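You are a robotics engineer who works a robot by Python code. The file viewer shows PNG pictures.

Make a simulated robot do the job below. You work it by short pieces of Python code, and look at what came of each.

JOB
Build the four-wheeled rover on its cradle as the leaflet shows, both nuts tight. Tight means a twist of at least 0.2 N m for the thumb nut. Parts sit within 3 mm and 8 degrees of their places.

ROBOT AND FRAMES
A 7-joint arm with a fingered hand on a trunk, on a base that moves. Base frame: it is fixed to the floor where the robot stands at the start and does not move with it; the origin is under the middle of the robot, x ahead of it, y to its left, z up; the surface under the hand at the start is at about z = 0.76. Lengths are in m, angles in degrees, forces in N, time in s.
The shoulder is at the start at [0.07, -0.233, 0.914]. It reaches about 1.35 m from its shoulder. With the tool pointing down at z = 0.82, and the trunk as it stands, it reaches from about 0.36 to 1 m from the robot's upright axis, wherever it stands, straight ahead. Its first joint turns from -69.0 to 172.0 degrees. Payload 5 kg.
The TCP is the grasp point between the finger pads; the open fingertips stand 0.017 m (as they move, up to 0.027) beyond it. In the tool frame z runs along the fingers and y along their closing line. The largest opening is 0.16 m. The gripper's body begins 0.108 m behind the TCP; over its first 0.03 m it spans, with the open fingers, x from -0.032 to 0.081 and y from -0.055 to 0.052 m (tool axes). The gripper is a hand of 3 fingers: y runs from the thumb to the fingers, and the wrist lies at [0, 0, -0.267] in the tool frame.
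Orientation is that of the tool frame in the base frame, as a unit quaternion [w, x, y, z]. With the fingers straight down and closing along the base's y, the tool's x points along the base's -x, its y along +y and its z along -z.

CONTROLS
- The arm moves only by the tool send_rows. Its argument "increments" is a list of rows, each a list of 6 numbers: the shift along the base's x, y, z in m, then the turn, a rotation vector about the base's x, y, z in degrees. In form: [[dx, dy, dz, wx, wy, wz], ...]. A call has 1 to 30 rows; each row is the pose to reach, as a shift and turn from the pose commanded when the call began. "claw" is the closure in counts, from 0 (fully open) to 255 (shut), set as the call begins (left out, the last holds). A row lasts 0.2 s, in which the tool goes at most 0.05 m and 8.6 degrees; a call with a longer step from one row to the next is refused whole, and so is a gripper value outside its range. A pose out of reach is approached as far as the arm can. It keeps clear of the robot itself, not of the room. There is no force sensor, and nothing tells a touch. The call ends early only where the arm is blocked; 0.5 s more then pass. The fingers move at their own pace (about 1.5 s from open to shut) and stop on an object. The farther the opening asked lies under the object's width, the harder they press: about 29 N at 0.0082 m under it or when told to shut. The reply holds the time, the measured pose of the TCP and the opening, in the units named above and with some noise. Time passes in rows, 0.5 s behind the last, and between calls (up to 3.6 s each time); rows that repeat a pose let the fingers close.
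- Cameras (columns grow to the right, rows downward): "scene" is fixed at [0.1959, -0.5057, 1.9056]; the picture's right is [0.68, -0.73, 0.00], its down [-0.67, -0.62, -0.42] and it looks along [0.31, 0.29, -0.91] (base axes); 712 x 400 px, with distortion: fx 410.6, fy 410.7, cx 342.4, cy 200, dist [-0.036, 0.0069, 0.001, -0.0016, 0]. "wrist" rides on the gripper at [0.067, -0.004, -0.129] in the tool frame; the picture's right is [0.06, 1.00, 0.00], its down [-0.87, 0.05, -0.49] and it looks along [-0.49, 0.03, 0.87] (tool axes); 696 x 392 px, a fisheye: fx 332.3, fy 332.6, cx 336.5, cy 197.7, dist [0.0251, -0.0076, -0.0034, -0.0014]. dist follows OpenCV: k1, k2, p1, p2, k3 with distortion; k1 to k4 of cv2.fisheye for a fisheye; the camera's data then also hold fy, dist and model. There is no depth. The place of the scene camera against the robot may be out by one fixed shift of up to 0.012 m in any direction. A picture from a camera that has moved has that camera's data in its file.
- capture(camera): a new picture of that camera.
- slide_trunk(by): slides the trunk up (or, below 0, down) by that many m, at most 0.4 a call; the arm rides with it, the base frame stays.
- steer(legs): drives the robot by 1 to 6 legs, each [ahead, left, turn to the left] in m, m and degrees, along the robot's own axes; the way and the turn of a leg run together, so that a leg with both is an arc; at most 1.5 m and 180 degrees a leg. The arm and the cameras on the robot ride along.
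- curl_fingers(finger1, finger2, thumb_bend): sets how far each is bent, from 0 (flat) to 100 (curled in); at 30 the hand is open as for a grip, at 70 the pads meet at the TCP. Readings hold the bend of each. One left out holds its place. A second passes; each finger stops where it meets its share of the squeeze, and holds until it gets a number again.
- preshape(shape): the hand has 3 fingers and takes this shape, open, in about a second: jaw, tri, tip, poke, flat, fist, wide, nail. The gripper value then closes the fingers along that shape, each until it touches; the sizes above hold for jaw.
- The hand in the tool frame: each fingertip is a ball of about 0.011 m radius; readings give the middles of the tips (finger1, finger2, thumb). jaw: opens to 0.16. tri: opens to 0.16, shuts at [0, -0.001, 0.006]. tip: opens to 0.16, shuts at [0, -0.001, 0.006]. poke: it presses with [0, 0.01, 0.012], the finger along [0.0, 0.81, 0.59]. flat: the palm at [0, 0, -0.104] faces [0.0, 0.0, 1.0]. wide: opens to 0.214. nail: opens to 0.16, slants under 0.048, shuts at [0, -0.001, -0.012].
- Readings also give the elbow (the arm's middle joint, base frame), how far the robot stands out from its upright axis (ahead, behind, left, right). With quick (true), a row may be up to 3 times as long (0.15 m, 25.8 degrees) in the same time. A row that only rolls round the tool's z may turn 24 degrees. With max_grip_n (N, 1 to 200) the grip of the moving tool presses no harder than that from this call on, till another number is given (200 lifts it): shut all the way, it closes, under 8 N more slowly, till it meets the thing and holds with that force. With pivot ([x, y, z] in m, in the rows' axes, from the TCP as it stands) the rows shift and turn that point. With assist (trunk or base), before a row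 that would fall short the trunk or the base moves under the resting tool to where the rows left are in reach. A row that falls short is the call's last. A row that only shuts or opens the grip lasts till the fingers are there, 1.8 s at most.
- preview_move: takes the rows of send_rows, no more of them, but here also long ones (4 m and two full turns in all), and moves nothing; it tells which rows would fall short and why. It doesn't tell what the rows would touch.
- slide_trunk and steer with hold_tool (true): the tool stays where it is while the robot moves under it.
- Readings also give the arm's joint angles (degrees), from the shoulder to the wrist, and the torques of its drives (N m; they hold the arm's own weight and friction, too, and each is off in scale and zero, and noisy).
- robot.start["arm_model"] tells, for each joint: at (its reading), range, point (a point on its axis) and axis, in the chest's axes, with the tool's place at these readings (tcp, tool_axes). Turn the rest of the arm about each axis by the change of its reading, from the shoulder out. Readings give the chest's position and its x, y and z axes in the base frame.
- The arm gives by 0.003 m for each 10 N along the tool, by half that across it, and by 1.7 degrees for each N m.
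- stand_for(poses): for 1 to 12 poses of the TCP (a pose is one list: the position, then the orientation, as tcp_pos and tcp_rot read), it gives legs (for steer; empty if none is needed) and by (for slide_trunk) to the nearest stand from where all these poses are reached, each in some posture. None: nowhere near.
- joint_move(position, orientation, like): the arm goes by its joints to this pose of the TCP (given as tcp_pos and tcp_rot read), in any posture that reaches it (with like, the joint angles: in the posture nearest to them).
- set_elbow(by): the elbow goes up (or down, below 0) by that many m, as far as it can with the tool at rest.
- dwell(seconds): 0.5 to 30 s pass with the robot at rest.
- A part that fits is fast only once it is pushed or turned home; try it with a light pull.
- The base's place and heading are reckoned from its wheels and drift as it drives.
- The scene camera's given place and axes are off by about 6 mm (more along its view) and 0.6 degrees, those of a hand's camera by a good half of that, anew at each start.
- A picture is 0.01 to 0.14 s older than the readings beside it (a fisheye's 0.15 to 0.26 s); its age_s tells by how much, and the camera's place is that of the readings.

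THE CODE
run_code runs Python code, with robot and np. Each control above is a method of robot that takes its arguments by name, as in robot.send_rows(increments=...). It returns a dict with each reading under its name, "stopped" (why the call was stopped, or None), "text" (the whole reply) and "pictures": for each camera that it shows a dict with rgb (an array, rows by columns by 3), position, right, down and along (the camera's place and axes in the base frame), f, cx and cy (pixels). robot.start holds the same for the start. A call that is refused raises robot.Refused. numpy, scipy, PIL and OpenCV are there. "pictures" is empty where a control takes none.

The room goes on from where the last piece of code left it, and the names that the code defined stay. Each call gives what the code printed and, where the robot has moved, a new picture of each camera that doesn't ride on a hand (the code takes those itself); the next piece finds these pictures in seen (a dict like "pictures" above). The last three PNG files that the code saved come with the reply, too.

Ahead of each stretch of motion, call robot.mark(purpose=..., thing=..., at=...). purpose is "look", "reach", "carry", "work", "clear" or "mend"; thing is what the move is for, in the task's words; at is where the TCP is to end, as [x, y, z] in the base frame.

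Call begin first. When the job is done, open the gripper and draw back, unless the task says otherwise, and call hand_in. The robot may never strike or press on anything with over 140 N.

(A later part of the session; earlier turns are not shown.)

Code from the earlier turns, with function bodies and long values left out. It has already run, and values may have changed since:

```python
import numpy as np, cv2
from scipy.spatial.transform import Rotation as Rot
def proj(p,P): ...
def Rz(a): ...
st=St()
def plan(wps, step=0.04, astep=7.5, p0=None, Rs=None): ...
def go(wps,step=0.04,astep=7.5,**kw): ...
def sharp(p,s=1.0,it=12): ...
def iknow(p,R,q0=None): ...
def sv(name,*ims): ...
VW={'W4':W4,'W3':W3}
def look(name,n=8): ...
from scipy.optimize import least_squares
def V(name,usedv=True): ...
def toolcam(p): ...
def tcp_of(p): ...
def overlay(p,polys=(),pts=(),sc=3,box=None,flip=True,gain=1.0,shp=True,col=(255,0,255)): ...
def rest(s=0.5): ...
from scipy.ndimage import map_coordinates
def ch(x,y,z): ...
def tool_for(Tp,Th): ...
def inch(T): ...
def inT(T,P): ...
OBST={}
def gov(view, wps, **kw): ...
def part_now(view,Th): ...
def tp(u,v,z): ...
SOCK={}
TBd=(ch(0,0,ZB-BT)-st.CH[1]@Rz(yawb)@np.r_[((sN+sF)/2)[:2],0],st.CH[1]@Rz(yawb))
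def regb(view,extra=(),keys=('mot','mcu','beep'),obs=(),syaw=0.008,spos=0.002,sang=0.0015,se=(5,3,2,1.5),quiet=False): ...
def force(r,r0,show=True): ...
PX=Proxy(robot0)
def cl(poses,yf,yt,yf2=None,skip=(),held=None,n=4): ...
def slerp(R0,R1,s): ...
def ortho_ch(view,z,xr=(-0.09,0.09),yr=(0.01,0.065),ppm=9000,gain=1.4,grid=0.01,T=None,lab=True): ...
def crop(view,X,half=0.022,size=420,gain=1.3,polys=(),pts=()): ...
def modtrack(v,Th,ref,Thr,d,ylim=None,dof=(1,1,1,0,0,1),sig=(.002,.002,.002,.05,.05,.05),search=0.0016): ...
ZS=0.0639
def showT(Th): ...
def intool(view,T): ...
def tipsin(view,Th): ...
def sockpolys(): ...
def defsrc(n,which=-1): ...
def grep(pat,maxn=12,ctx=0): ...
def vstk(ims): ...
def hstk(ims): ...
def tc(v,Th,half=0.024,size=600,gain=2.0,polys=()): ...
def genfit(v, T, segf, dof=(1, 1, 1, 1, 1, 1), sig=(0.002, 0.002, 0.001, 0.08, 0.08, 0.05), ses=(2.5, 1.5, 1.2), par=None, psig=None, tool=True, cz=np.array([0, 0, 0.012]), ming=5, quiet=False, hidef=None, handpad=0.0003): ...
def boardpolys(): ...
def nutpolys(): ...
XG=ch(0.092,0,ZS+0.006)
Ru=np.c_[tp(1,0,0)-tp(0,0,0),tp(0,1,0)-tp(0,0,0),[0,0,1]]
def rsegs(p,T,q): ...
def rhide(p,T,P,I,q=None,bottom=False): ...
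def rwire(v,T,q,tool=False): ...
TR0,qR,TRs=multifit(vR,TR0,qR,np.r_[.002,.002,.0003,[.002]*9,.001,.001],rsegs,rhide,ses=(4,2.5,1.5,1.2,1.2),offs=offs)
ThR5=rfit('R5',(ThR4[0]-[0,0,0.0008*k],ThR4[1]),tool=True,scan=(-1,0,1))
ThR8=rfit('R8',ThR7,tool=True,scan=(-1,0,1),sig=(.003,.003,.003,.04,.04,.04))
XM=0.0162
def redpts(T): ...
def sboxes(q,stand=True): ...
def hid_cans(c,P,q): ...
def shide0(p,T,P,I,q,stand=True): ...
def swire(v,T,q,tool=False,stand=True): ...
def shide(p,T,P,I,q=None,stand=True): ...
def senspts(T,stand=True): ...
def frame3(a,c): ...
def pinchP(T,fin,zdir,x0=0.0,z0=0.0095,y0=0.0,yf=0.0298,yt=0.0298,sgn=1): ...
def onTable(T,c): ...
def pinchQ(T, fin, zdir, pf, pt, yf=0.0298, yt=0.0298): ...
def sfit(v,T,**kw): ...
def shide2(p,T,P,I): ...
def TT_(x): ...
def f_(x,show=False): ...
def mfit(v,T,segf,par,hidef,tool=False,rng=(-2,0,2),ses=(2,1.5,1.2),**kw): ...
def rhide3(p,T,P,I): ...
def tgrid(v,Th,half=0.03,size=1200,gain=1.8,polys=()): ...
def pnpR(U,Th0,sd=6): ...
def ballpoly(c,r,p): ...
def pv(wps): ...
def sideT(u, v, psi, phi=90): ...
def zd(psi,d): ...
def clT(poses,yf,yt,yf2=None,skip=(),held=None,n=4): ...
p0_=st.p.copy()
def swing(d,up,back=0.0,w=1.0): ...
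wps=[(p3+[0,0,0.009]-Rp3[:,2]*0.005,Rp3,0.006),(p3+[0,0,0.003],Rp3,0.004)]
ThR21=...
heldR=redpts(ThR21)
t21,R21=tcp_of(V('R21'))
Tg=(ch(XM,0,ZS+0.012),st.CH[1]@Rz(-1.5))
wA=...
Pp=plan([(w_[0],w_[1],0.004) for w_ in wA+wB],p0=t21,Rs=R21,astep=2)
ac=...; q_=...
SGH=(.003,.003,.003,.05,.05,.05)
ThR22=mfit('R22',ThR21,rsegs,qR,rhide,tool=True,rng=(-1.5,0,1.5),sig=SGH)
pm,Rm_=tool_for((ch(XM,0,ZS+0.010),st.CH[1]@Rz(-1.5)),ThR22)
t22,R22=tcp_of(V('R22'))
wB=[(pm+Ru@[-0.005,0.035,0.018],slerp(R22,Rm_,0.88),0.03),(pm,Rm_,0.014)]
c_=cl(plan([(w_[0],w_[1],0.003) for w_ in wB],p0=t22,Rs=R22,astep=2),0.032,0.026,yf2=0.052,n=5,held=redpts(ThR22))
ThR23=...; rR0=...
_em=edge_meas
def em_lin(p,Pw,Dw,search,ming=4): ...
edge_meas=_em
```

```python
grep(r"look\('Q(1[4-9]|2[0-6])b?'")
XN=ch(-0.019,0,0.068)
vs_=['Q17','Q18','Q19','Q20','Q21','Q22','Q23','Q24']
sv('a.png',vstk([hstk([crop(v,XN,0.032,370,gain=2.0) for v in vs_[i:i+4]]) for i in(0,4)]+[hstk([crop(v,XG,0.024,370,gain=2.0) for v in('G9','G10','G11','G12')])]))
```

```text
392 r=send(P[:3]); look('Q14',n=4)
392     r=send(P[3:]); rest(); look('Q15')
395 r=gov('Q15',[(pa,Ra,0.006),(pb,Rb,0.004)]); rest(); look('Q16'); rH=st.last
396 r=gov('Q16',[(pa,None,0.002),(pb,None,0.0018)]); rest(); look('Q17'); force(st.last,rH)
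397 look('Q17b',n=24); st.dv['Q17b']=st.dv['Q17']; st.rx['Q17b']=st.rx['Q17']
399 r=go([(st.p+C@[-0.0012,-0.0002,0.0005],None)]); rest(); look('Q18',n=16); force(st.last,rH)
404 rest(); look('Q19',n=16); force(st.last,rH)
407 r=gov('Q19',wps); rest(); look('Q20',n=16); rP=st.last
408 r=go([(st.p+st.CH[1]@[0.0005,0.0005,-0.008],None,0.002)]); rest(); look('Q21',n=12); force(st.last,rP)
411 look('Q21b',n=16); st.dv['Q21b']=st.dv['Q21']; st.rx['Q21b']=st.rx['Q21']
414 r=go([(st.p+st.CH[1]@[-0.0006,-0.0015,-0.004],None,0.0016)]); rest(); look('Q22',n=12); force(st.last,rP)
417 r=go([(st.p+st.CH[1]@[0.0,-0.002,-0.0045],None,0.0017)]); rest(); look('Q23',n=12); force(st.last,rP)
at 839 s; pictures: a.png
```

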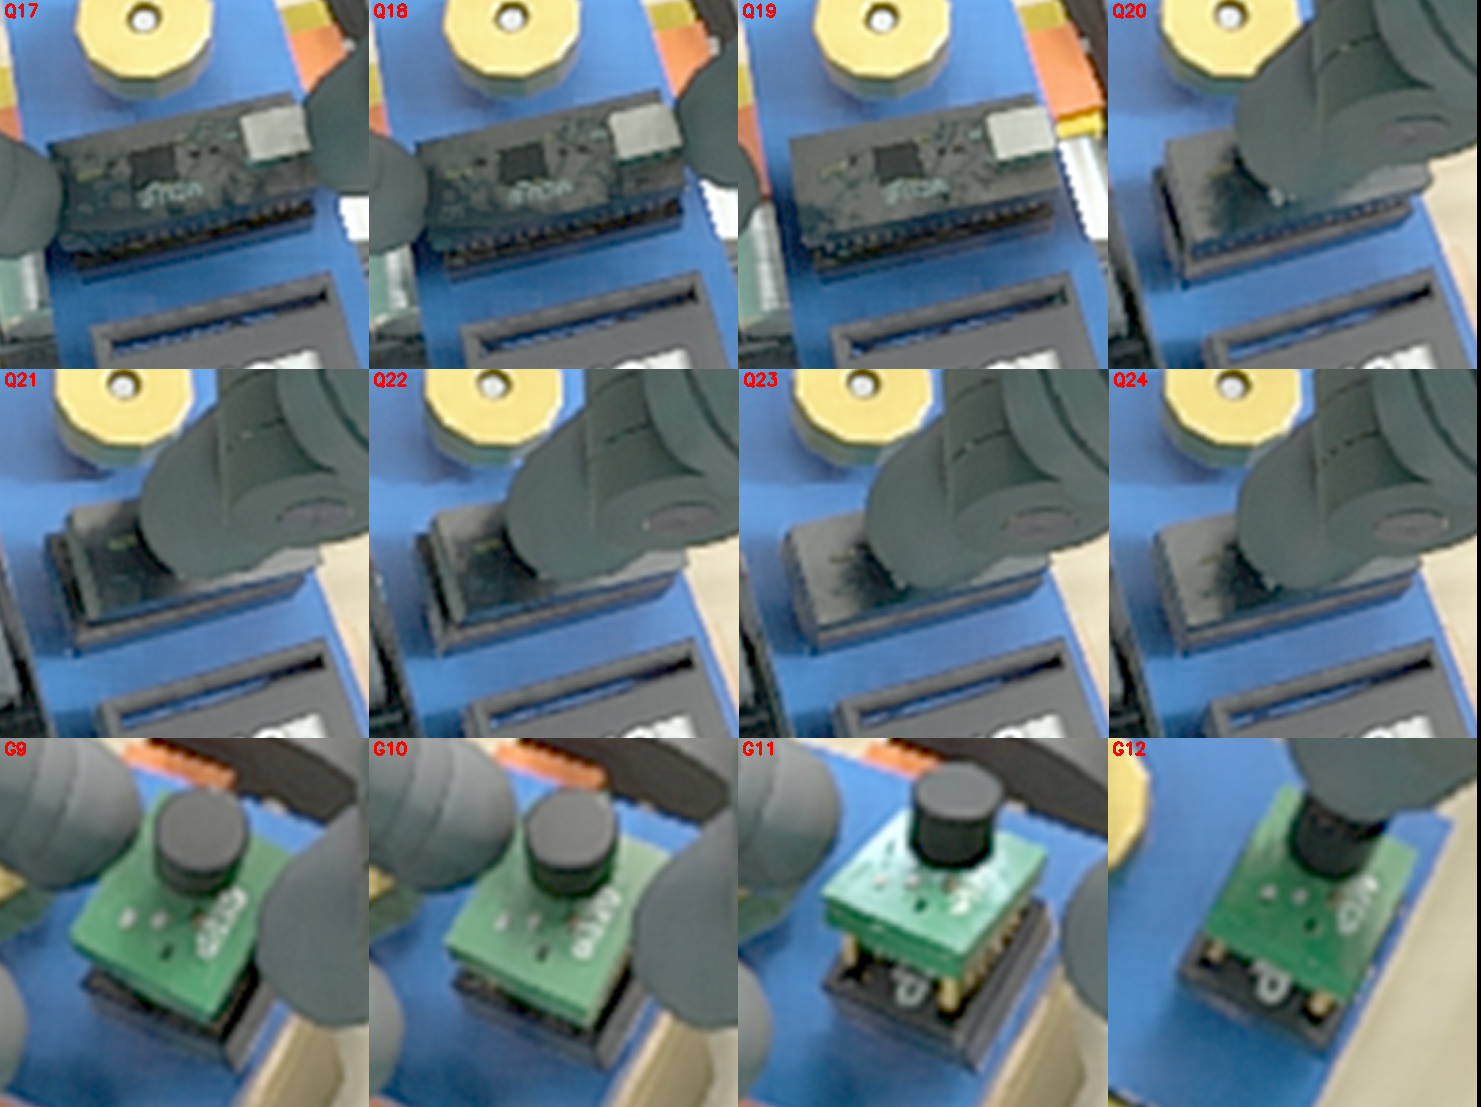

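```python
regb('R9',[],keys=('beep','mot','mcu'),x0=st.rx['R23'],se=(5,3,2,1.5,1.2))
print(SOCK,inch(TBd)); print(defsrc('slotpolys'))
ims=[ortho_ch(v,ZS,xr=(-0.004,0.036),yr=(-0.026,0.026),ppm=18000,gain=2.6,grid=0.005) for v in('R9','G40')]
sv('a.png',hstk(ims))
```

```text
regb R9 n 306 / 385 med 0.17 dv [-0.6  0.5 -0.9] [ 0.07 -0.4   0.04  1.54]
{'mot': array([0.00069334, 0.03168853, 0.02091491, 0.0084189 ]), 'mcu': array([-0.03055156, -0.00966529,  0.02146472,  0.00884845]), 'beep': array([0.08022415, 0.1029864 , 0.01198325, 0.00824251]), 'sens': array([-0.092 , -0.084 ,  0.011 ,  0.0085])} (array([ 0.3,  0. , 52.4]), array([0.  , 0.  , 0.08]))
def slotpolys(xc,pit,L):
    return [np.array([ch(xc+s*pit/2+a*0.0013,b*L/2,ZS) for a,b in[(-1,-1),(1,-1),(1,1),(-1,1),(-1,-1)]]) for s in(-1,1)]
at 839 s; pictures: a.png
```

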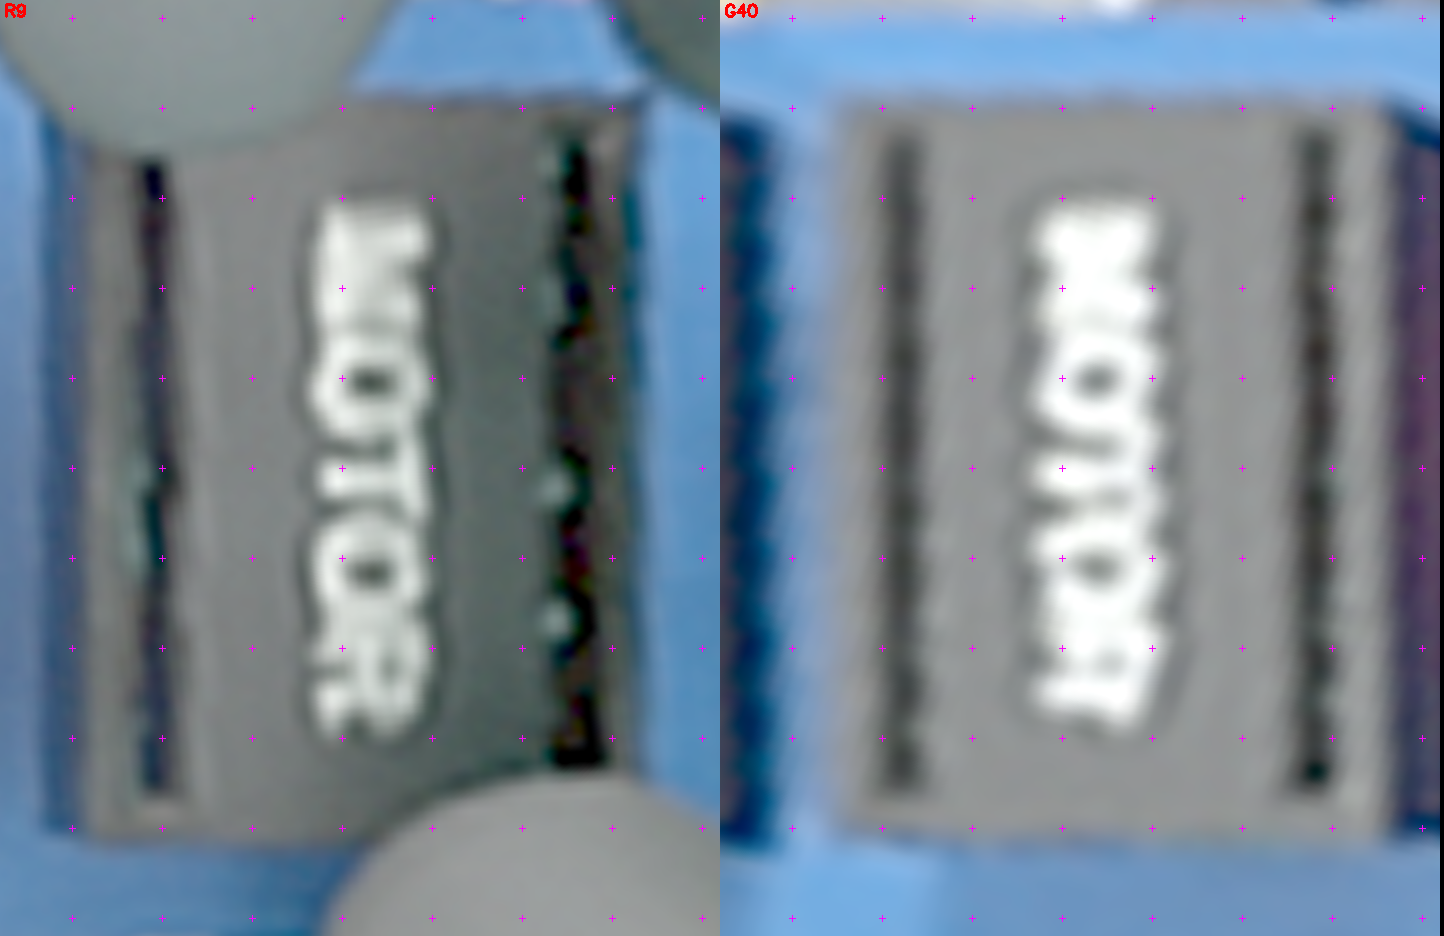

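```python
def rf(v,T,rng=(-1,0,1),sig=SGH,quiet=False):
    global edge_meas
    st.gam=1.85; edge_meas=em_lin
    try: T_=mfit(v,T,rsegs,qR,rhide,tool=True,rng=rng,sig=sig,quiet=True)
    finally: edge_meas=_em
    if not quiet: showT(T_); tipsin(v,T_)
    return T_
XM=0.01625
ThR23=rf('R23',ThR23); ThA=((ThR23[0]+rf('R22',ThR22)[0])/2,ThR23[1]); Tw=part_now('R23',ThA)
def onS(h,yaw=0,x=0,y=0): return (ch(XM+x,y,ZS+h),st.CH[1]@Rz(yaw))
t23,R23=tcp_of(V('R23'))
wps=[tool_for(onS(0.005,10.5),ThA)+(0.003,),tool_for(onS(0.002,10.5),ThA)+(0.0015,)]
c_=cl(plan([(w_[0],w_[1],0.001) for w_ in wps+[tool_for(onS(0,10.5),ThA)]],p0=t23,Rs=R23,astep=1),0.032,0.026,yf2=0.052,n=5); print(c_)
PX.mark(purpose='carry',thing='red motor driver module, stood on its socket to shift the grip',at=tool_for(onS(0,10.5),ThA)[0].tolist())
gov('R23',wps,astep=4); rR0=st.last; p0_=st.p.copy()
for k in range(1,8):
    go([(p0_+[0,0,-0.0009*k],None)],quiet=True); F_=force(st.last,rR0)
    if F_[2]<-1.3: break
look('R24',n=12); ThR24=rf('R24',ThA)
Tw=part_now('R24',ThR24); regb('R24',[redpts(Tw)],keys=('beep','mcu'),x0=st.rx['R23'],se=(5,3,2,1.5,1.2)); Tw=part_now('R24',ThR24)
XMv=ch(XM,0,0.07)
sv('a.png',hstk([crop('R24',XMv,0.04,750,gain=1.6,polys=pp) for pp in((),sockpolys()+rwire('R24',Tw,qR))]))
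```

```text
Traceback (most recent call last):
  File "code540", line 10, in <module>
    ThR23=rf('R23',ThR23); ThA=((ThR23[0]+rf('R22',ThR22)[0])/2,ThR23[1]); Tw=part_now('R23',ThA)
  File "code540", line 5, in rf
    try: T_=mfit(v,T,rsegs,qR,rhide,tool=True,rng=rng,sig=sig,quiet=True)
            ~~~~^^^^^^^^^^^^^^^^^^^^^^^^^^^^^^^^^^^^^^^^^^^^^^^^^^^^^^^^^
  File "code521", line 6, in mfit
    T_,_=genfit(v,(T[0]+p['right']*a/1000+p['down']*b/1000,T[1]),segf,par=par,tool=tool,hidef=hidef,ses=ses,quiet=True,**kw)
         ~~~~~~^^^^^^^^^^^^^^^^^^^^^^^^^^^^^^^^^^^^^^^^^^^^^^^^^^^^^^^^^^^^^^^^^^^^^^^^^^^^^^^^^^^^^^^^^^^^^^^^^^^^^^^^^^^^^
TypeError: genfit() got multiple values for keyword argument 'quiet'
at 839 s; pictures: none, as the robot has not moved
```

```python
exec(defsrc('mfit').replace('ses=(2,1.5,1.2),**kw):','ses=(2,1.5,1.2),quiet=False,**kw):').replace('ses=(1.2,),**kw','ses=(1.2,),quiet=quiet,**kw'))
XM=0.01625
ThR23=rf('R23',ThR23); ThA=((ThR23[0]+rf('R22',ThR22)[0])/2,ThR23[1]); Tw=part_now('R23',ThA)
def onS(h,yaw=0,x=0,y=0): return (ch(XM+x,y,ZS+h),st.CH[1]@Rz(yaw))
t23,R23=tcp_of(V('R23'))
wps=[tool_for(onS(0.005,10.5),ThA)+(0.003,),tool_for(onS(0.002,10.5),ThA)+(0.0015,)]
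c_=cl(plan([(w_[0],w_[1],0.001) for w_ in wps+[tool_for(onS(0,10.5),ThA)]],p0=t23,Rs=R23,astep=1),0.032,0.026,yf2=0.052,n=5); print(c_)
assert all(c[1]>2 or (c[0]=='sock' and c[1]>-1.5) for c in c_)
PX.mark(purpose='carry',thing='red motor driver module, stood on its socket to shift the grip',at=tool_for(onS(0,10.5),ThA)[0].tolist())
gov('R23',wps,astep=4); rR0=st.last; p0_=st.p.copy()
for k in range(1,8):
    go([(p0_+[0,0,-0.0009*k],None)],quiet=True); F_=force(st.last,rR0)
    if F_[2]<-1.3: break
look('R24',n=12); ThR24=rf('R24',ThA)
Tw=part_now('R24',ThR24); regb('R24',[redpts(Tw)],keys=('beep','mcu'),x0=st.rx['R23'],se=(5,3,2,1.5,1.2)); Tw=part_now('R24',ThR24)
XMv=ch(XM,0,0.07)
sv('a.png',hstk([crop('R24',XMv,0.04,750,gain=1.6,polys=pp) for pp in((),sockpolys()+rwire('R24',Tw,qR))]))
```

```text
in tool [ 4.8  4.  13.3] yaw -13.5 up [22.3 -2.3]
  tips in part [[-0.6, 28.3, 7.4], [31.5, 42.2, -3.0], [1.6, -30.7, 7.9]]
  in tool [ 5.2  4.1 13.3] yaw -13.6 up [20.7 -2.3]
  tips in part [[-0.5, 28.2, 7.0], [31.9, 41.9, -2.5], [1.7, -30.8, 8.1]]
 part in chassis (array([15.1, -0. , 74.3]), array([ 0.86, -1.17,  0.08]))
[('sock', -0.2, 'thtip'), ('pcb', 3.7, 'thtip'), ('nano', 12.5, 'f1tip'), ('wRL', 16.2, 'f2tip'), ('nutF', 19.4, 'thtip')]
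t 840.6 tcp [0.3815, -0.0355, 0.8785] err mm [ 2.9 -1.2 -1.5] deg [-0.1 -0.   0.1] gap 0.0446 stopped None
  F(chassis axes) [-0.3  0.2  0.3] resid [ 0.16 -0.06 -0.1   0.01  0.    0.   -0.05]
  F(chassis axes) [ 0.5  0.1 -1.8] resid [-0.2  -0.8  -0.23 -0.46 -0.03  0.05 -0.08]
  in tool [ 4.9  4.3 13. ] yaw -13.6 up [22.9 -3.5]
  tips in part [[-0.6, 28.2, 6.5], [31.3, 41.9, -4.6], [1.6, -30.8, 8.2]]
 part in chassis (array([17.2, -0.2, 66.2]), array([ 1.07, -0.98,  8.87]))
 regb R24 n 284 / 371 med 0.22 dv [-1.3 -0.  -0.8] [ 0.06 -0.34  0.04  1.46]
 part in chassis (array([16.9,  0.2, 65.5]), array([ 1.  , -1.32, 10.37]))
at 842 s; pictures: scene, a.png
```

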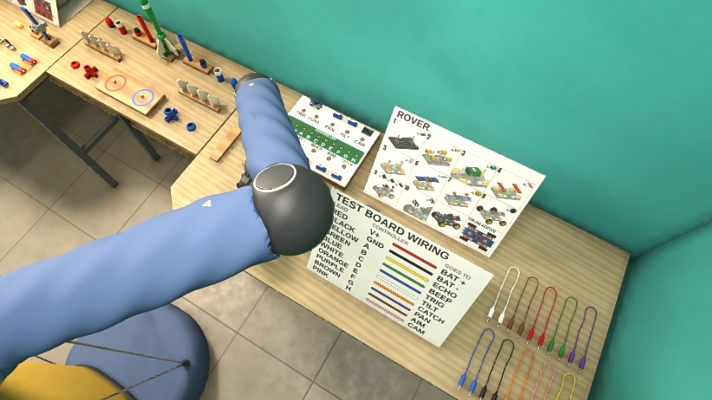

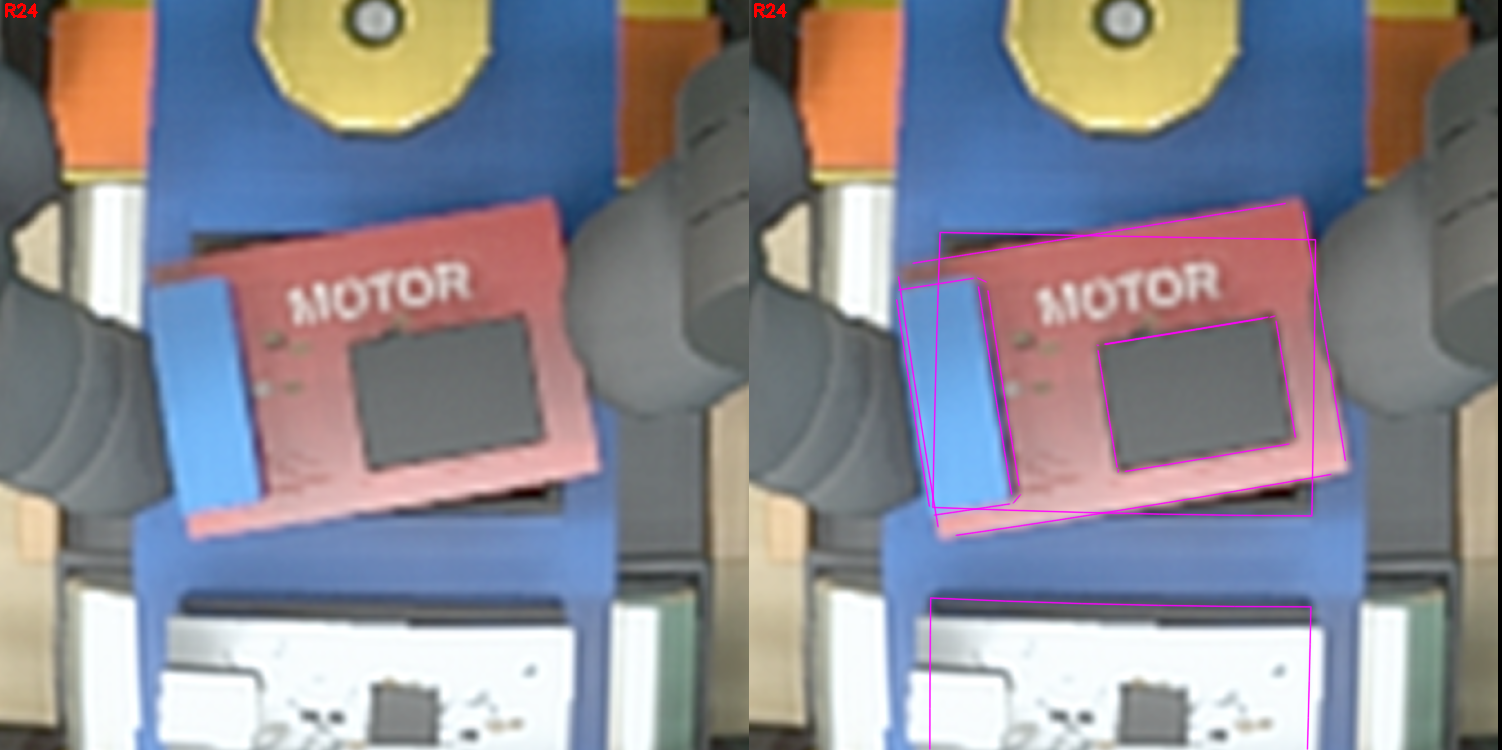

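```python
r=PX.curl_fingers(finger1=56,thumb_bend=58.5); st.last=r; print(r['fingertips'],r['bend']); force(r,rR0); look('R25',n=12)
ThR25=rf('R25',ThR24,rng=(-2,0,2)); st.dv['R25']=st.dv['R24']; Tw=part_now('R25',ThR25)
regb('R25',[redpts(Tw)],keys=('beep','mcu'),x0=st.rx['R24'],se=(3,2,1.5,1.2)); Tw=part_now('R25',ThR25)
sv('a.png',hstk([crop('R25',XMv,0.04,750,gain=1.6,polys=pp) for pp in((),sockpolys()+rwire('R25',Tw,qR))]))
```

```text
[[0.0147, 0.0379, 0.0075], [-0.0155, 0.0521, 0.0059], [0.0002, -0.0356, 0.0048]] [56.0, 49.0, 58.0]
  F(chassis axes) [-0.2  0.1  0.4] resid [-0.42 -0.54 -0.02 -0.39 -0.03  0.04 -0.08]
  in tool [ 7.3  3.3 12.3] yaw -14.0 up [22.7 -3.7]
  tips in part [[3.0, 35.2, 5.1], [33.6, 42.1, -6.3], [0.7, -39.7, 6.5]]
 part in chassis (array([14.4, -0.2, 66.3]), array([ 1.2 , -1.16, 10.73]))
 regb R25 n 292 / 396 med 0.21 dv [-0.2 -0.6 -1.4] [ 0.06 -0.34  0.04  1.49]
 part in chassis (array([15.5, -0.8, 65.7]), array([ 1.19, -1.17, 10.76]))
at 843 s; pictures: scene, a.png
```

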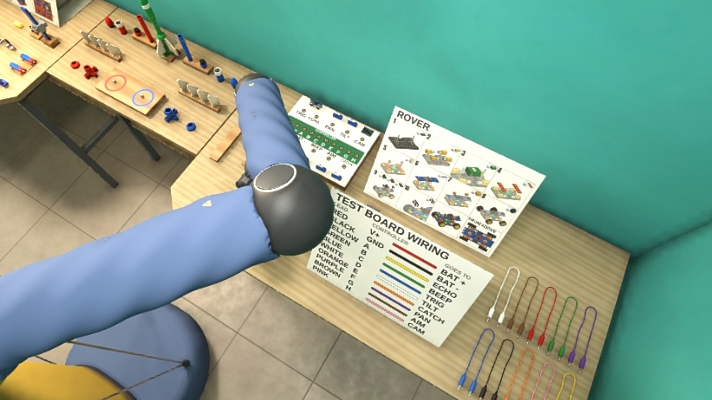

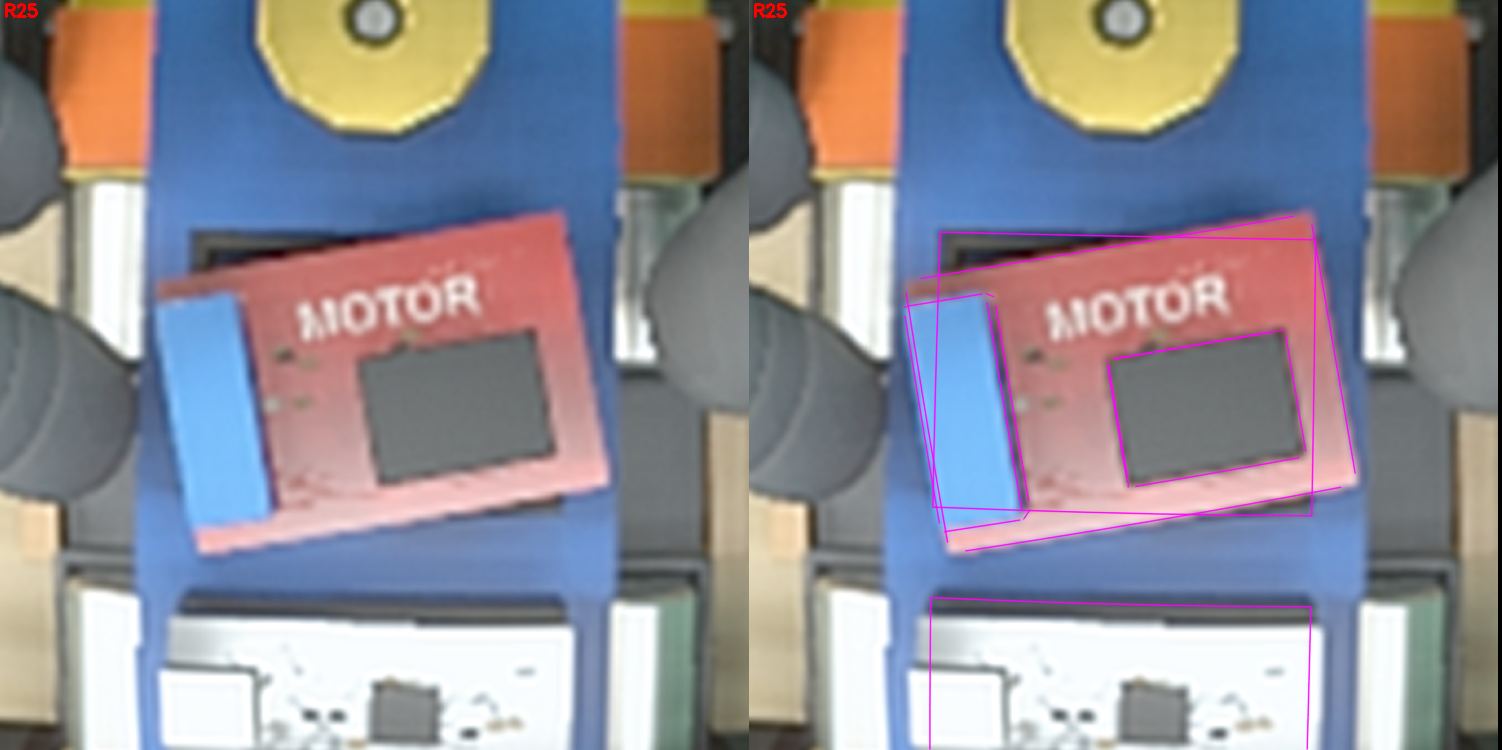

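```python
TRp=(ch(0.0155,-0.0008,0.0647),st.CH[1]@Rz(10.75)); OBST['red']=redpts(TRp)
PF3,PT3=(0,30,14.5),(0,-30,14.3); zdir=TRp[1]@[-np.sin(np.radians(2)),0,-1]
p5,Rp5=pinchQ(TRp,1,zdir,PF3,PT3,yf=0.031,yt=0.0265); t25,R25=tcp_of(V('R25'))
wps=[(p5+TRp[1]@[0,0.001,0],Rp5,0.003)]
c_=cl(plan([(w_[0],w_[1],0.001) for w_ in wps],p0=t25,Rs=R25,astep=1),0.038,0.0356,yf2=0.052,n=5); print(c_)
if c_[0][1]>1.5 and 'every row is in reach' in pv(wps):
    PX.mark(purpose='reach',thing='red motor driver module, pinched at its upper edges',at=p5.tolist())
    gov('R25',wps,astep=5,max_grip_n=26); rest(); look('R26',n=12); rR0=st.last; print(st.last['fingertips'])
    regb('R26',[redpts(TRp)],keys=('beep','mcu'),x0=st.rx['R25'],se=(5,3,2,1.5,1.2))
    ThR26=rf('R26',intool('R26',TRp),rng=(-2,0,2)); Tw=part_now('R26',ThR26)
    cl2=np.array([[.015,.031,.0058],[0,-.0265,.005]]); print('closed now',np.round((cl2-ThR26[0])@ThR26[1]*1000,1))
    sv('a.png',hstk([crop('R26',XMv,0.04,750,gain=1.6,polys=pp) for pp in((),sockpolys()+rwire('R26',Tw,qR))]))
```

```text
[('red', 4.0, 'f1tip'), ('sock', 5.9, 'f1tip'), ('pcb', 8.2, 'thtip'), ('nano', 15.7, 'f1tip'), ('wRL', 16.3, 'f2tip')]
t 844.1 tcp [0.377, -0.034, 0.8886] err mm [ 2.6 -0.4  0.3] deg [-0.1 -0.1  0. ] gap 0.0609 stopped None
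[[0.015, 0.039, 0.0065], [-0.0155, 0.0521, 0.0059], [0.0002, -0.0356, 0.0048]]
 regb R26 n 312 / 387 med 0.22 dv [-1.4  0.9 -1.3] [ 0.07 -0.36  0.04  1.42]
  in tool [ 6.6  0.5 21. ] yaw -14.8 up [2.2 0.2]
  in tool [ 7.   0.3 20.5] yaw -15.1 up [ 2.4 -0.4]
  tips in part [[3.0, 39.4, 14.1], [35.8, 44.1, 13.3], [-2.1, -36.5, 15.6]]
 part in chassis (array([15.1, -1. , 65.2]), array([ 0.43, -0.42, 10.99]))
closed now [[  0.9  31.7  14.8]
 [  0.5 -27.8  15.4]]
at 845 s; pictures: scene, a.png
```

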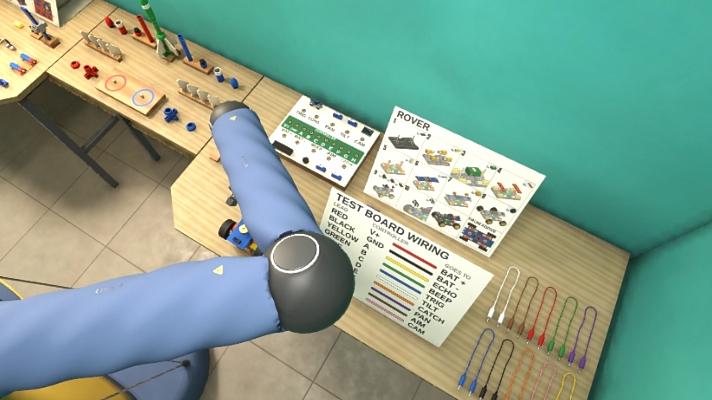

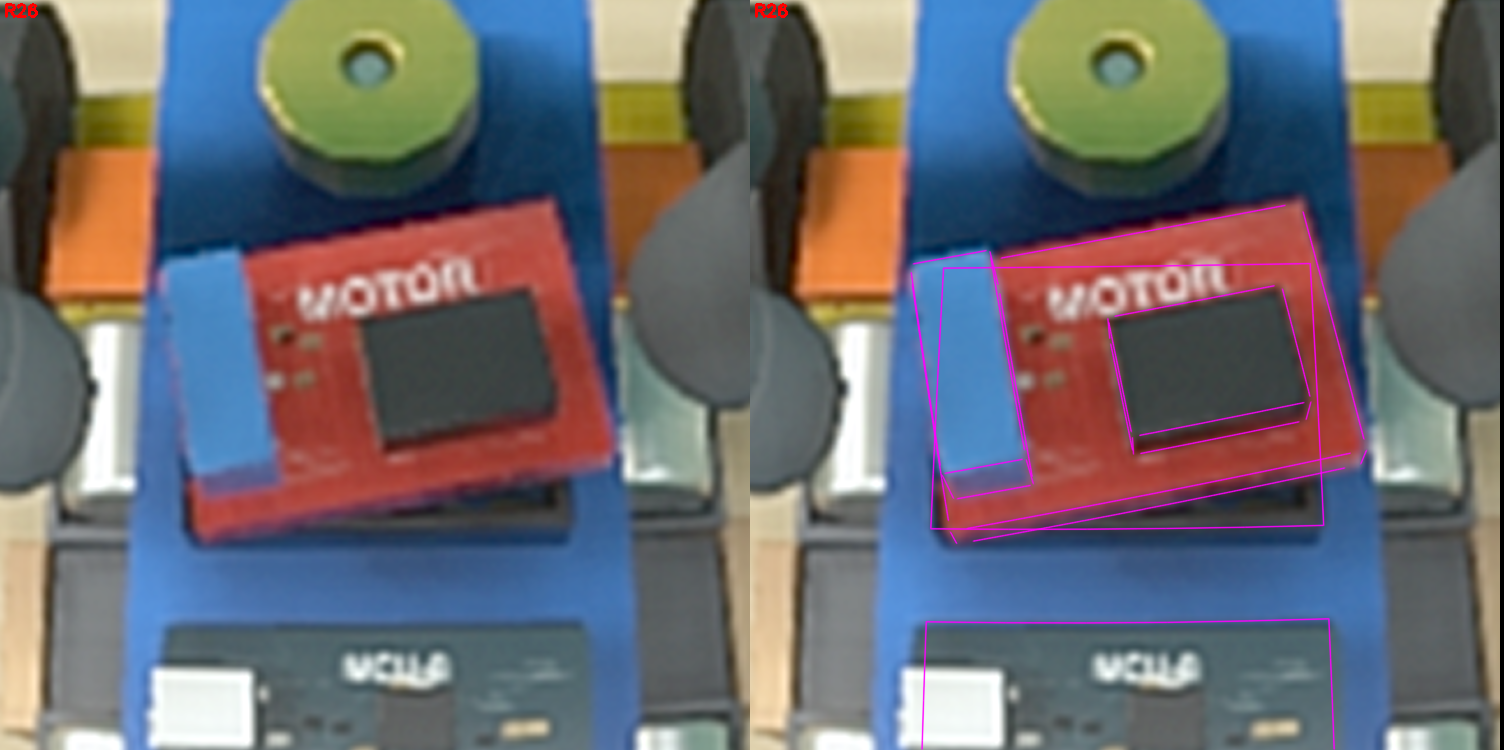

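```python
go([(st.p+Tw[1]@[-0.0004,-0.0012,-0.0016],None)],quiet=True); rR0=st.last
r=PX.curl_fingers(finger1=66,thumb_bend=63); st.last=r; print(r['fingertips'],r['bend']); rest(0.6); look('R27',n=12); force(st.last,rR0); print(st.last['fingertips'],st.last['bend'])
ThR27=rf('R27',(ThR26[0]+ThR26[1]@[0.0005,0.002,0.0016],ThR26[1]),rng=(-3,-1.5,0,1.5,3)); Tw=part_now('R27',ThR27)
regb('R27',[redpts(Tw)],keys=('beep','mcu'),x0=st.rx['R26'],se=(5,3,2,1.5,1.2)); Tw=part_now('R27',ThR27)
sv('a.png',hstk([crop('R27',XMv,0.04,750,gain=1.6,polys=pp) for pp in((),sockpolys()+rwire('R27',Tw,qR))]))
```

```text
[[0.0144, 0.0307, 0.01], [-0.0155, 0.0521, 0.0059], [-0.0007, -0.0261, 0.0053]] [59.0, 49.0, 63.0]
  F(chassis axes) [ 0.6  0.8 -3.3] resid [ 0.29 -0.1  -0.18 -0.25  0.01  0.05 -0.  ]
[[0.0144, 0.032, 0.0103], [-0.0155, 0.0521, 0.0059], [0.0, -0.0249, 0.0052]] [59.0, 49.0, 63.0]
  in tool [ 7.5  4.  18.9] yaw -16.6 up [ 2.3 -0.8]
  tips in part [[1.7, 28.8, 8.5], [36.3, 39.5, 11.4], [-0.5, -29.8, 13.7]]
 part in chassis (array([15.3,  1.1, 67.7]), array([ 0.97, -0.03, 11.12]))
 regb R27 n 274 / 346 med 0.23 dv [-1.4 -0.4 -2.1] [ 0.06 -0.36  0.04  1.36]
 part in chassis (array([14.9,  1. , 65.9]), array([ 0.87, -0.38, 12.52]))
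at 847 s; pictures: scene, a.png
```

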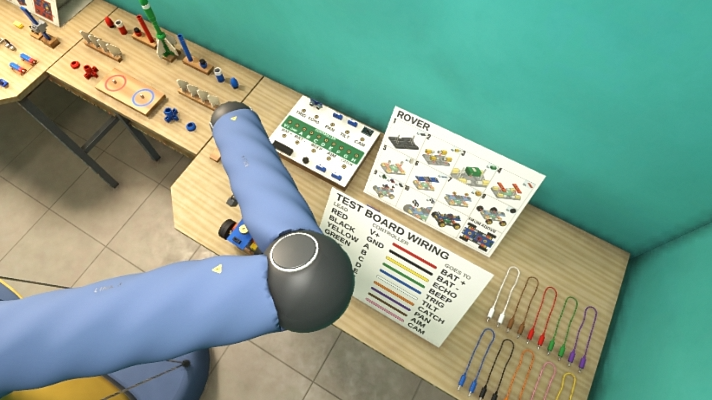

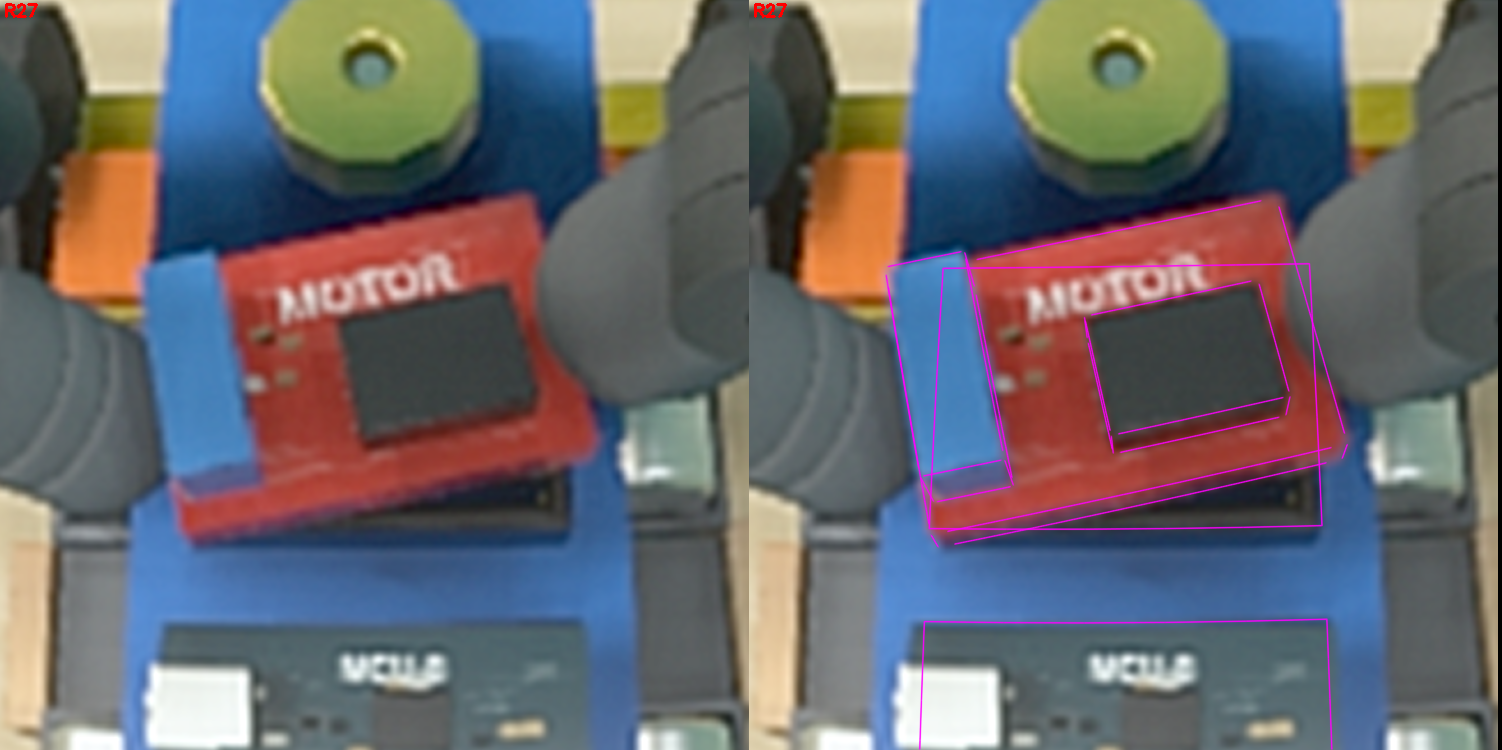

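```python
def alongray(Th,v,dist):
    c=toolcam(VW[v])['position']; d=Th[0]+Th[1]@[0,0,.012]-c; return (Th[0]+d/np.linalg.norm(d)*dist,Th[1])
BIAS=0.0018
ThB=alongray(ThR27,'R27',BIAS); Tw=part_now('R27',ThB)
t27,R27=tcp_of(V('R27'))
pa,Ra=tool_for(onS(0.0035),ThB)
PX.mark(purpose='carry',thing='red motor driver module into the MOTOR socket',at=tool_for(onS(-0.002),ThB)[0].tolist())
gov('R27',[(t27+[0,0,0.003],None,0.0015),(pa,Ra,0.002)],astep=4); rest(); look('R28',n=16); rR0=st.last; print(st.last['fingertips'],st.last['bend'])
ThR28=rf('R28',ThR27,rng=(-1.5,0,1.5)); ThB=alongray(ThR28,'R28',BIAS); Tw=part_now('R28',ThB)
regb('R28',[redpts(Tw)],keys=('beep','mcu'),x0=st.rx['R27'],se=(5,3,2,1.5,1.2)); Tw=part_now('R28',ThB)
sv('a.png',hstk([crop('R28',XMv,0.035,750,gain=2.0,polys=pp) for pp in((),sockpolys()+rwire('R28',Tw,qR))]))
```

```text
part in chassis (array([15.6,  1.1, 64.2]), array([ 0.87, -0.38, 12.52]))
t 848.6 tcp [0.3766, -0.038, 0.8891] err mm [ 1.9 -0.8 -0.8] deg [-0.2  0.2  0. ] gap 0.0436 stopped None
[[0.0151, 0.0328, 0.0098], [-0.0155, 0.0521, 0.0059], [-0.0002, -0.0231, 0.0037]] [58.0, 49.0, 64.0]
  in tool [ 6.3  5.6 19.8] yaw -18.2 up [7.3 0.9]
  tips in part [[1.3, 28.0, 11.5], [36.6, 36.8, 11.7], [-0.9, -30.2, 14.7]]
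 part in chassis (array([16.3,  1.5, 65.9]), array([-3.09, -3.8 ,  0.19]))
 regb R28 n 289 / 352 med 0.17 dv [-1.4 -0.6 -1.1] [ 0.05 -0.38  0.04  1.46]
 part in chassis (array([16. ,  1.3, 65.2]), array([-3.13, -4.19,  1.69]))
at 849 s; pictures: scene, a.png
```

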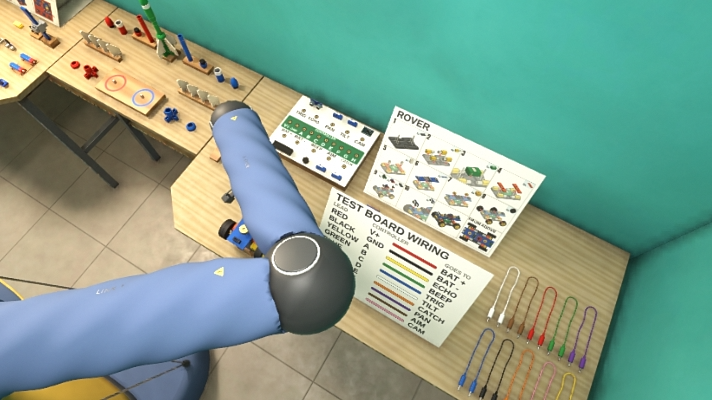

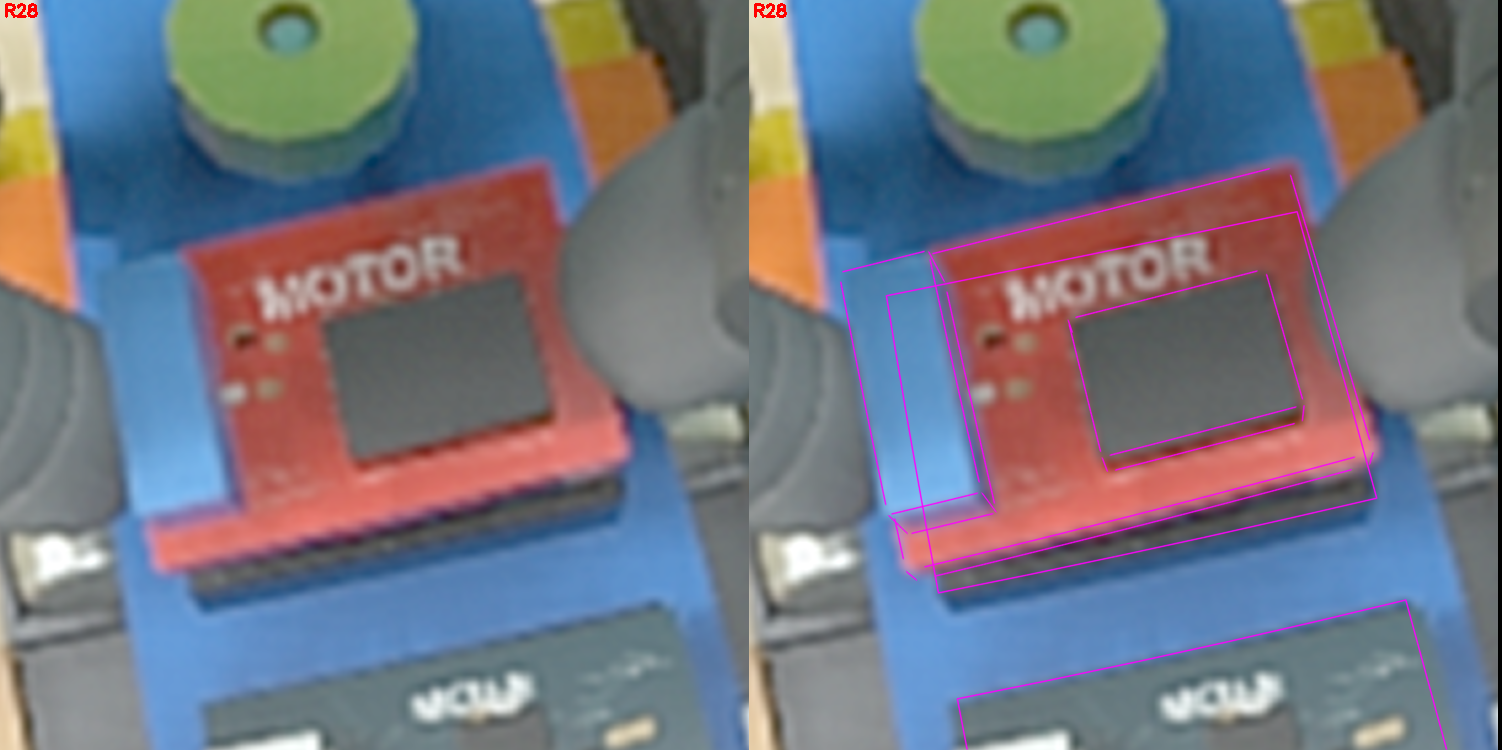

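```python
pa,Ra=tool_for(onS(0.002,y=0.0002),ThB)
gov('R28',[(pa,Ra,0.002)],astep=3); rest(); look('R29',n=16); force(st.last,rR0); rR0=st.last; print(st.last['fingertips'],st.last['bend'])
ThR29=rf('R29',ThR28); ThB=alongray(ThR29,'R29',BIAS); Tw=part_now('R29',ThB)
regb('R29',[redpts(Tw)],keys=('beep','mcu'),x0=st.rx['R28'],se=(5,3,2,1.5,1.2)); Tw=part_now('R29',ThB)
sv('a.png',hstk([crop('R29',XMv,0.035,750,gain=2.0,polys=pp) for pp in((),sockpolys()+rwire('R29',Tw,qR))]))
```

```text
t 849.8 tcp [0.3789, -0.039, 0.8887] err mm [ 2.1  0.1 -1. ] deg [0.1 0.  0.2] gap 0.0433 stopped None
  F(chassis axes) [0.5 0.2 0.4] resid [-0.13  0.54  0.05 -0.18  0.03  0.05  0.01]
[[0.0151, 0.0328, 0.0098], [-0.0155, 0.0521, 0.0059], [-0.0002, -0.0231, 0.0037]] [58.0, 49.0, 64.0]
  in tool [ 7.2  4.6 20.1] yaw -16.8 up [4.5 4. ]
  tips in part [[1.1, 28.2, 12.8], [36.2, 37.6, 15.6], [-0.0, -30.0, 13.8]]
 part in chassis (array([15.6, -0.1, 67.2]), array([-1.99,  3.8 , -2.63]))
 regb R29 n 278 / 352 med 0.27 dv [-0.5 -0.4 -1.7] [ 0.06 -0.42  0.04  1.37]
 part in chassis (array([16.3, -0.1, 65.7]), array([-2.  ,  3.38, -1.22]))
at 850 s; pictures: scene, a.png
```

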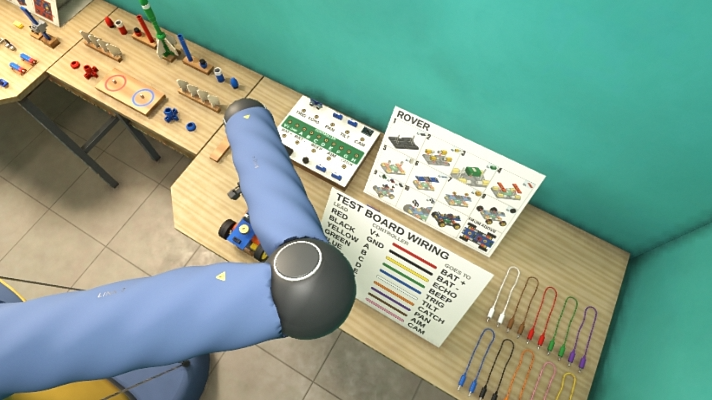

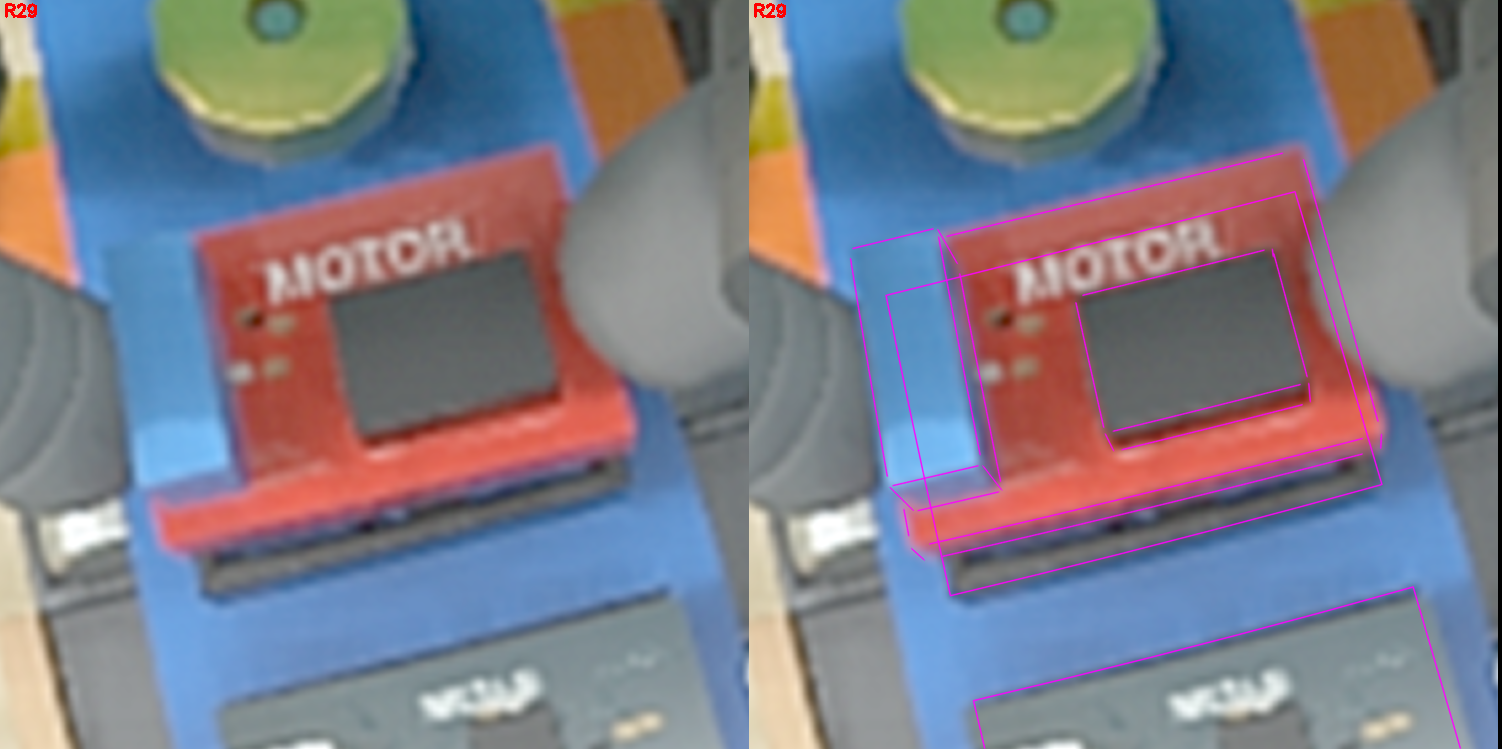

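```python
def rect_view(v,Th,z,ppm=16000,gain=2.0):
    p=toolcam(VW[v]); xs=np.arange(0.019,-0.019,-1/ppm); ys=np.arange(0.026,-0.026,-1/ppm); Y,X=np.meshgrid(ys,xs)
    uv=proj(p,inT(Th,np.stack([X.ravel(),Y.ravel(),np.full(X.size,z)],1))).astype(np.float32).reshape(*X.shape,2)
    src=(255*(sharp(p,0.9,8)['rgb']/255.)**(1/gain)).astype(np.uint8); im=cv2.remap(src,uv[...,0],uv[...,1],cv2.INTER_CUBIC)
    for x in np.arange(-0.015,0.016,0.005):
        for y in np.arange(-0.025,0.026,0.005): cv2.drawMarker(im,(int(round((0.026-y)*ppm)),int(round((0.019-x)*ppm))),(0,255,0),cv2.MARKER_CROSS,7,1)
    cv2.putText(im,v,(4,16),0,0.55,(255,255,0),2); return im
dR=np.array([.028,.042,.007,.005])
def ttrack(v,Th,ref,Thr,dof=(1,1,0,0,0,1)):
    # slab-top print and small parts only
    g0=np.array([[x,y,.012] for x in np.arange(.0058,.0125,.0003) for y in np.arange(-.015,.0095,.0003)]); g1=np.array([[x,y,.012] for x in np.arange(-.005,.0058,.0003) for y in np.arange(.0035,.0095,.0003)])
    P=np.vstack([g0,g1]); pr=toolcam(VW[ref]); p=toolcam(VW[v])
    def hpim(p):
        g=np.log(p['rgb'].astype(np.float32)[...,1]+15); return cv2.GaussianBlur(g,(0,0),0.6)-cv2.GaussianBlur(g,(0,0),2.0)
    a,b=hpim(pr),hpim(p); S=lambda g,uv: map_coordinates(g,uv[:,::-1].T,order=3,mode='nearest')
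    F0=S(a,proj(pr,inT(Thr,P))); F0=(F0-F0.mean())/F0.std(); idx=np.where(dof)[0]; sg=np.array([.001,.001,.001,.03,.03,.03])[idx]; cz=np.array([0,0,.012])
    def TT(x):
        e=np.zeros(6); e[idx]=x*sg; Q=Th[1]@Rot.from_rotvec(e[3:]).as_matrix(); return (Th[0]+Th[1]@(cz+e[:3])-Q@cz,Q)
    def rr(x):
        F=S(b,proj(p,inT(TT(x),P))); return np.r_[0.2*((F-F.mean())/F.std()-F0),x*0.3]
    s=min((least_squares(rr,np.r_[i,j,np.zeros(len(idx)-2)]+1e-3,diff_step=None,jac='3-point') for i in(-.7,0,.7) for j in(-.7,0,.7)),key=lambda s:s.cost); print(v,'cost',round(s.cost,1),np.round(s.x*sg*1000,2)); return TT(s.x)
t27,R27=tcp_of(V('R27')); Tl=(t27+R27@ThR27[0],R27@ThR27[1]); yw=inch(Tl)[1][2]; Rl=st.CH[1]@Rz(yw); ThL=(R27.T@(Tl[0]+Tl[1]@[0,0,.012]-Rl@[0,0,.012]-t27),R27.T@Rl); showT(ThL)
Tk={}
for v in('R28','R29'): Tk[v]=ttrack(v,(ThL[0]+[0,0.0012,0],ThL[1]),'R27',ThL); showT(Tk[v])
sv('a.png',vstk([hstk([rect_view('R27',ThL,.012),rect_view('R28',Tk['R28'],.012)]),hstk([rect_view('R26',ttrack('R26',ThR26,'R27',ThL),.012),rect_view('R29',Tk['R29'],.012)])]))
```

```text
in tool [ 7.5  3.8 18.9] yaw -16.6 up [2.2 0.2]
R28 cost 11.3 [3.000e-02 2.000e-01 4.344e+01]
  in tool [ 7.5  5.2 18.9] yaw -19.1 up [2.2 0.2]
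R29 cost 8.3 [-0.6   0.26 28.16]
  in tool [ 8.2  5.1 18.9] yaw -18.2 up [2.2 0.2]
R26 cost 10.0 [-0.02  0.16  1.34]
at 850 s; pictures: a.png
```

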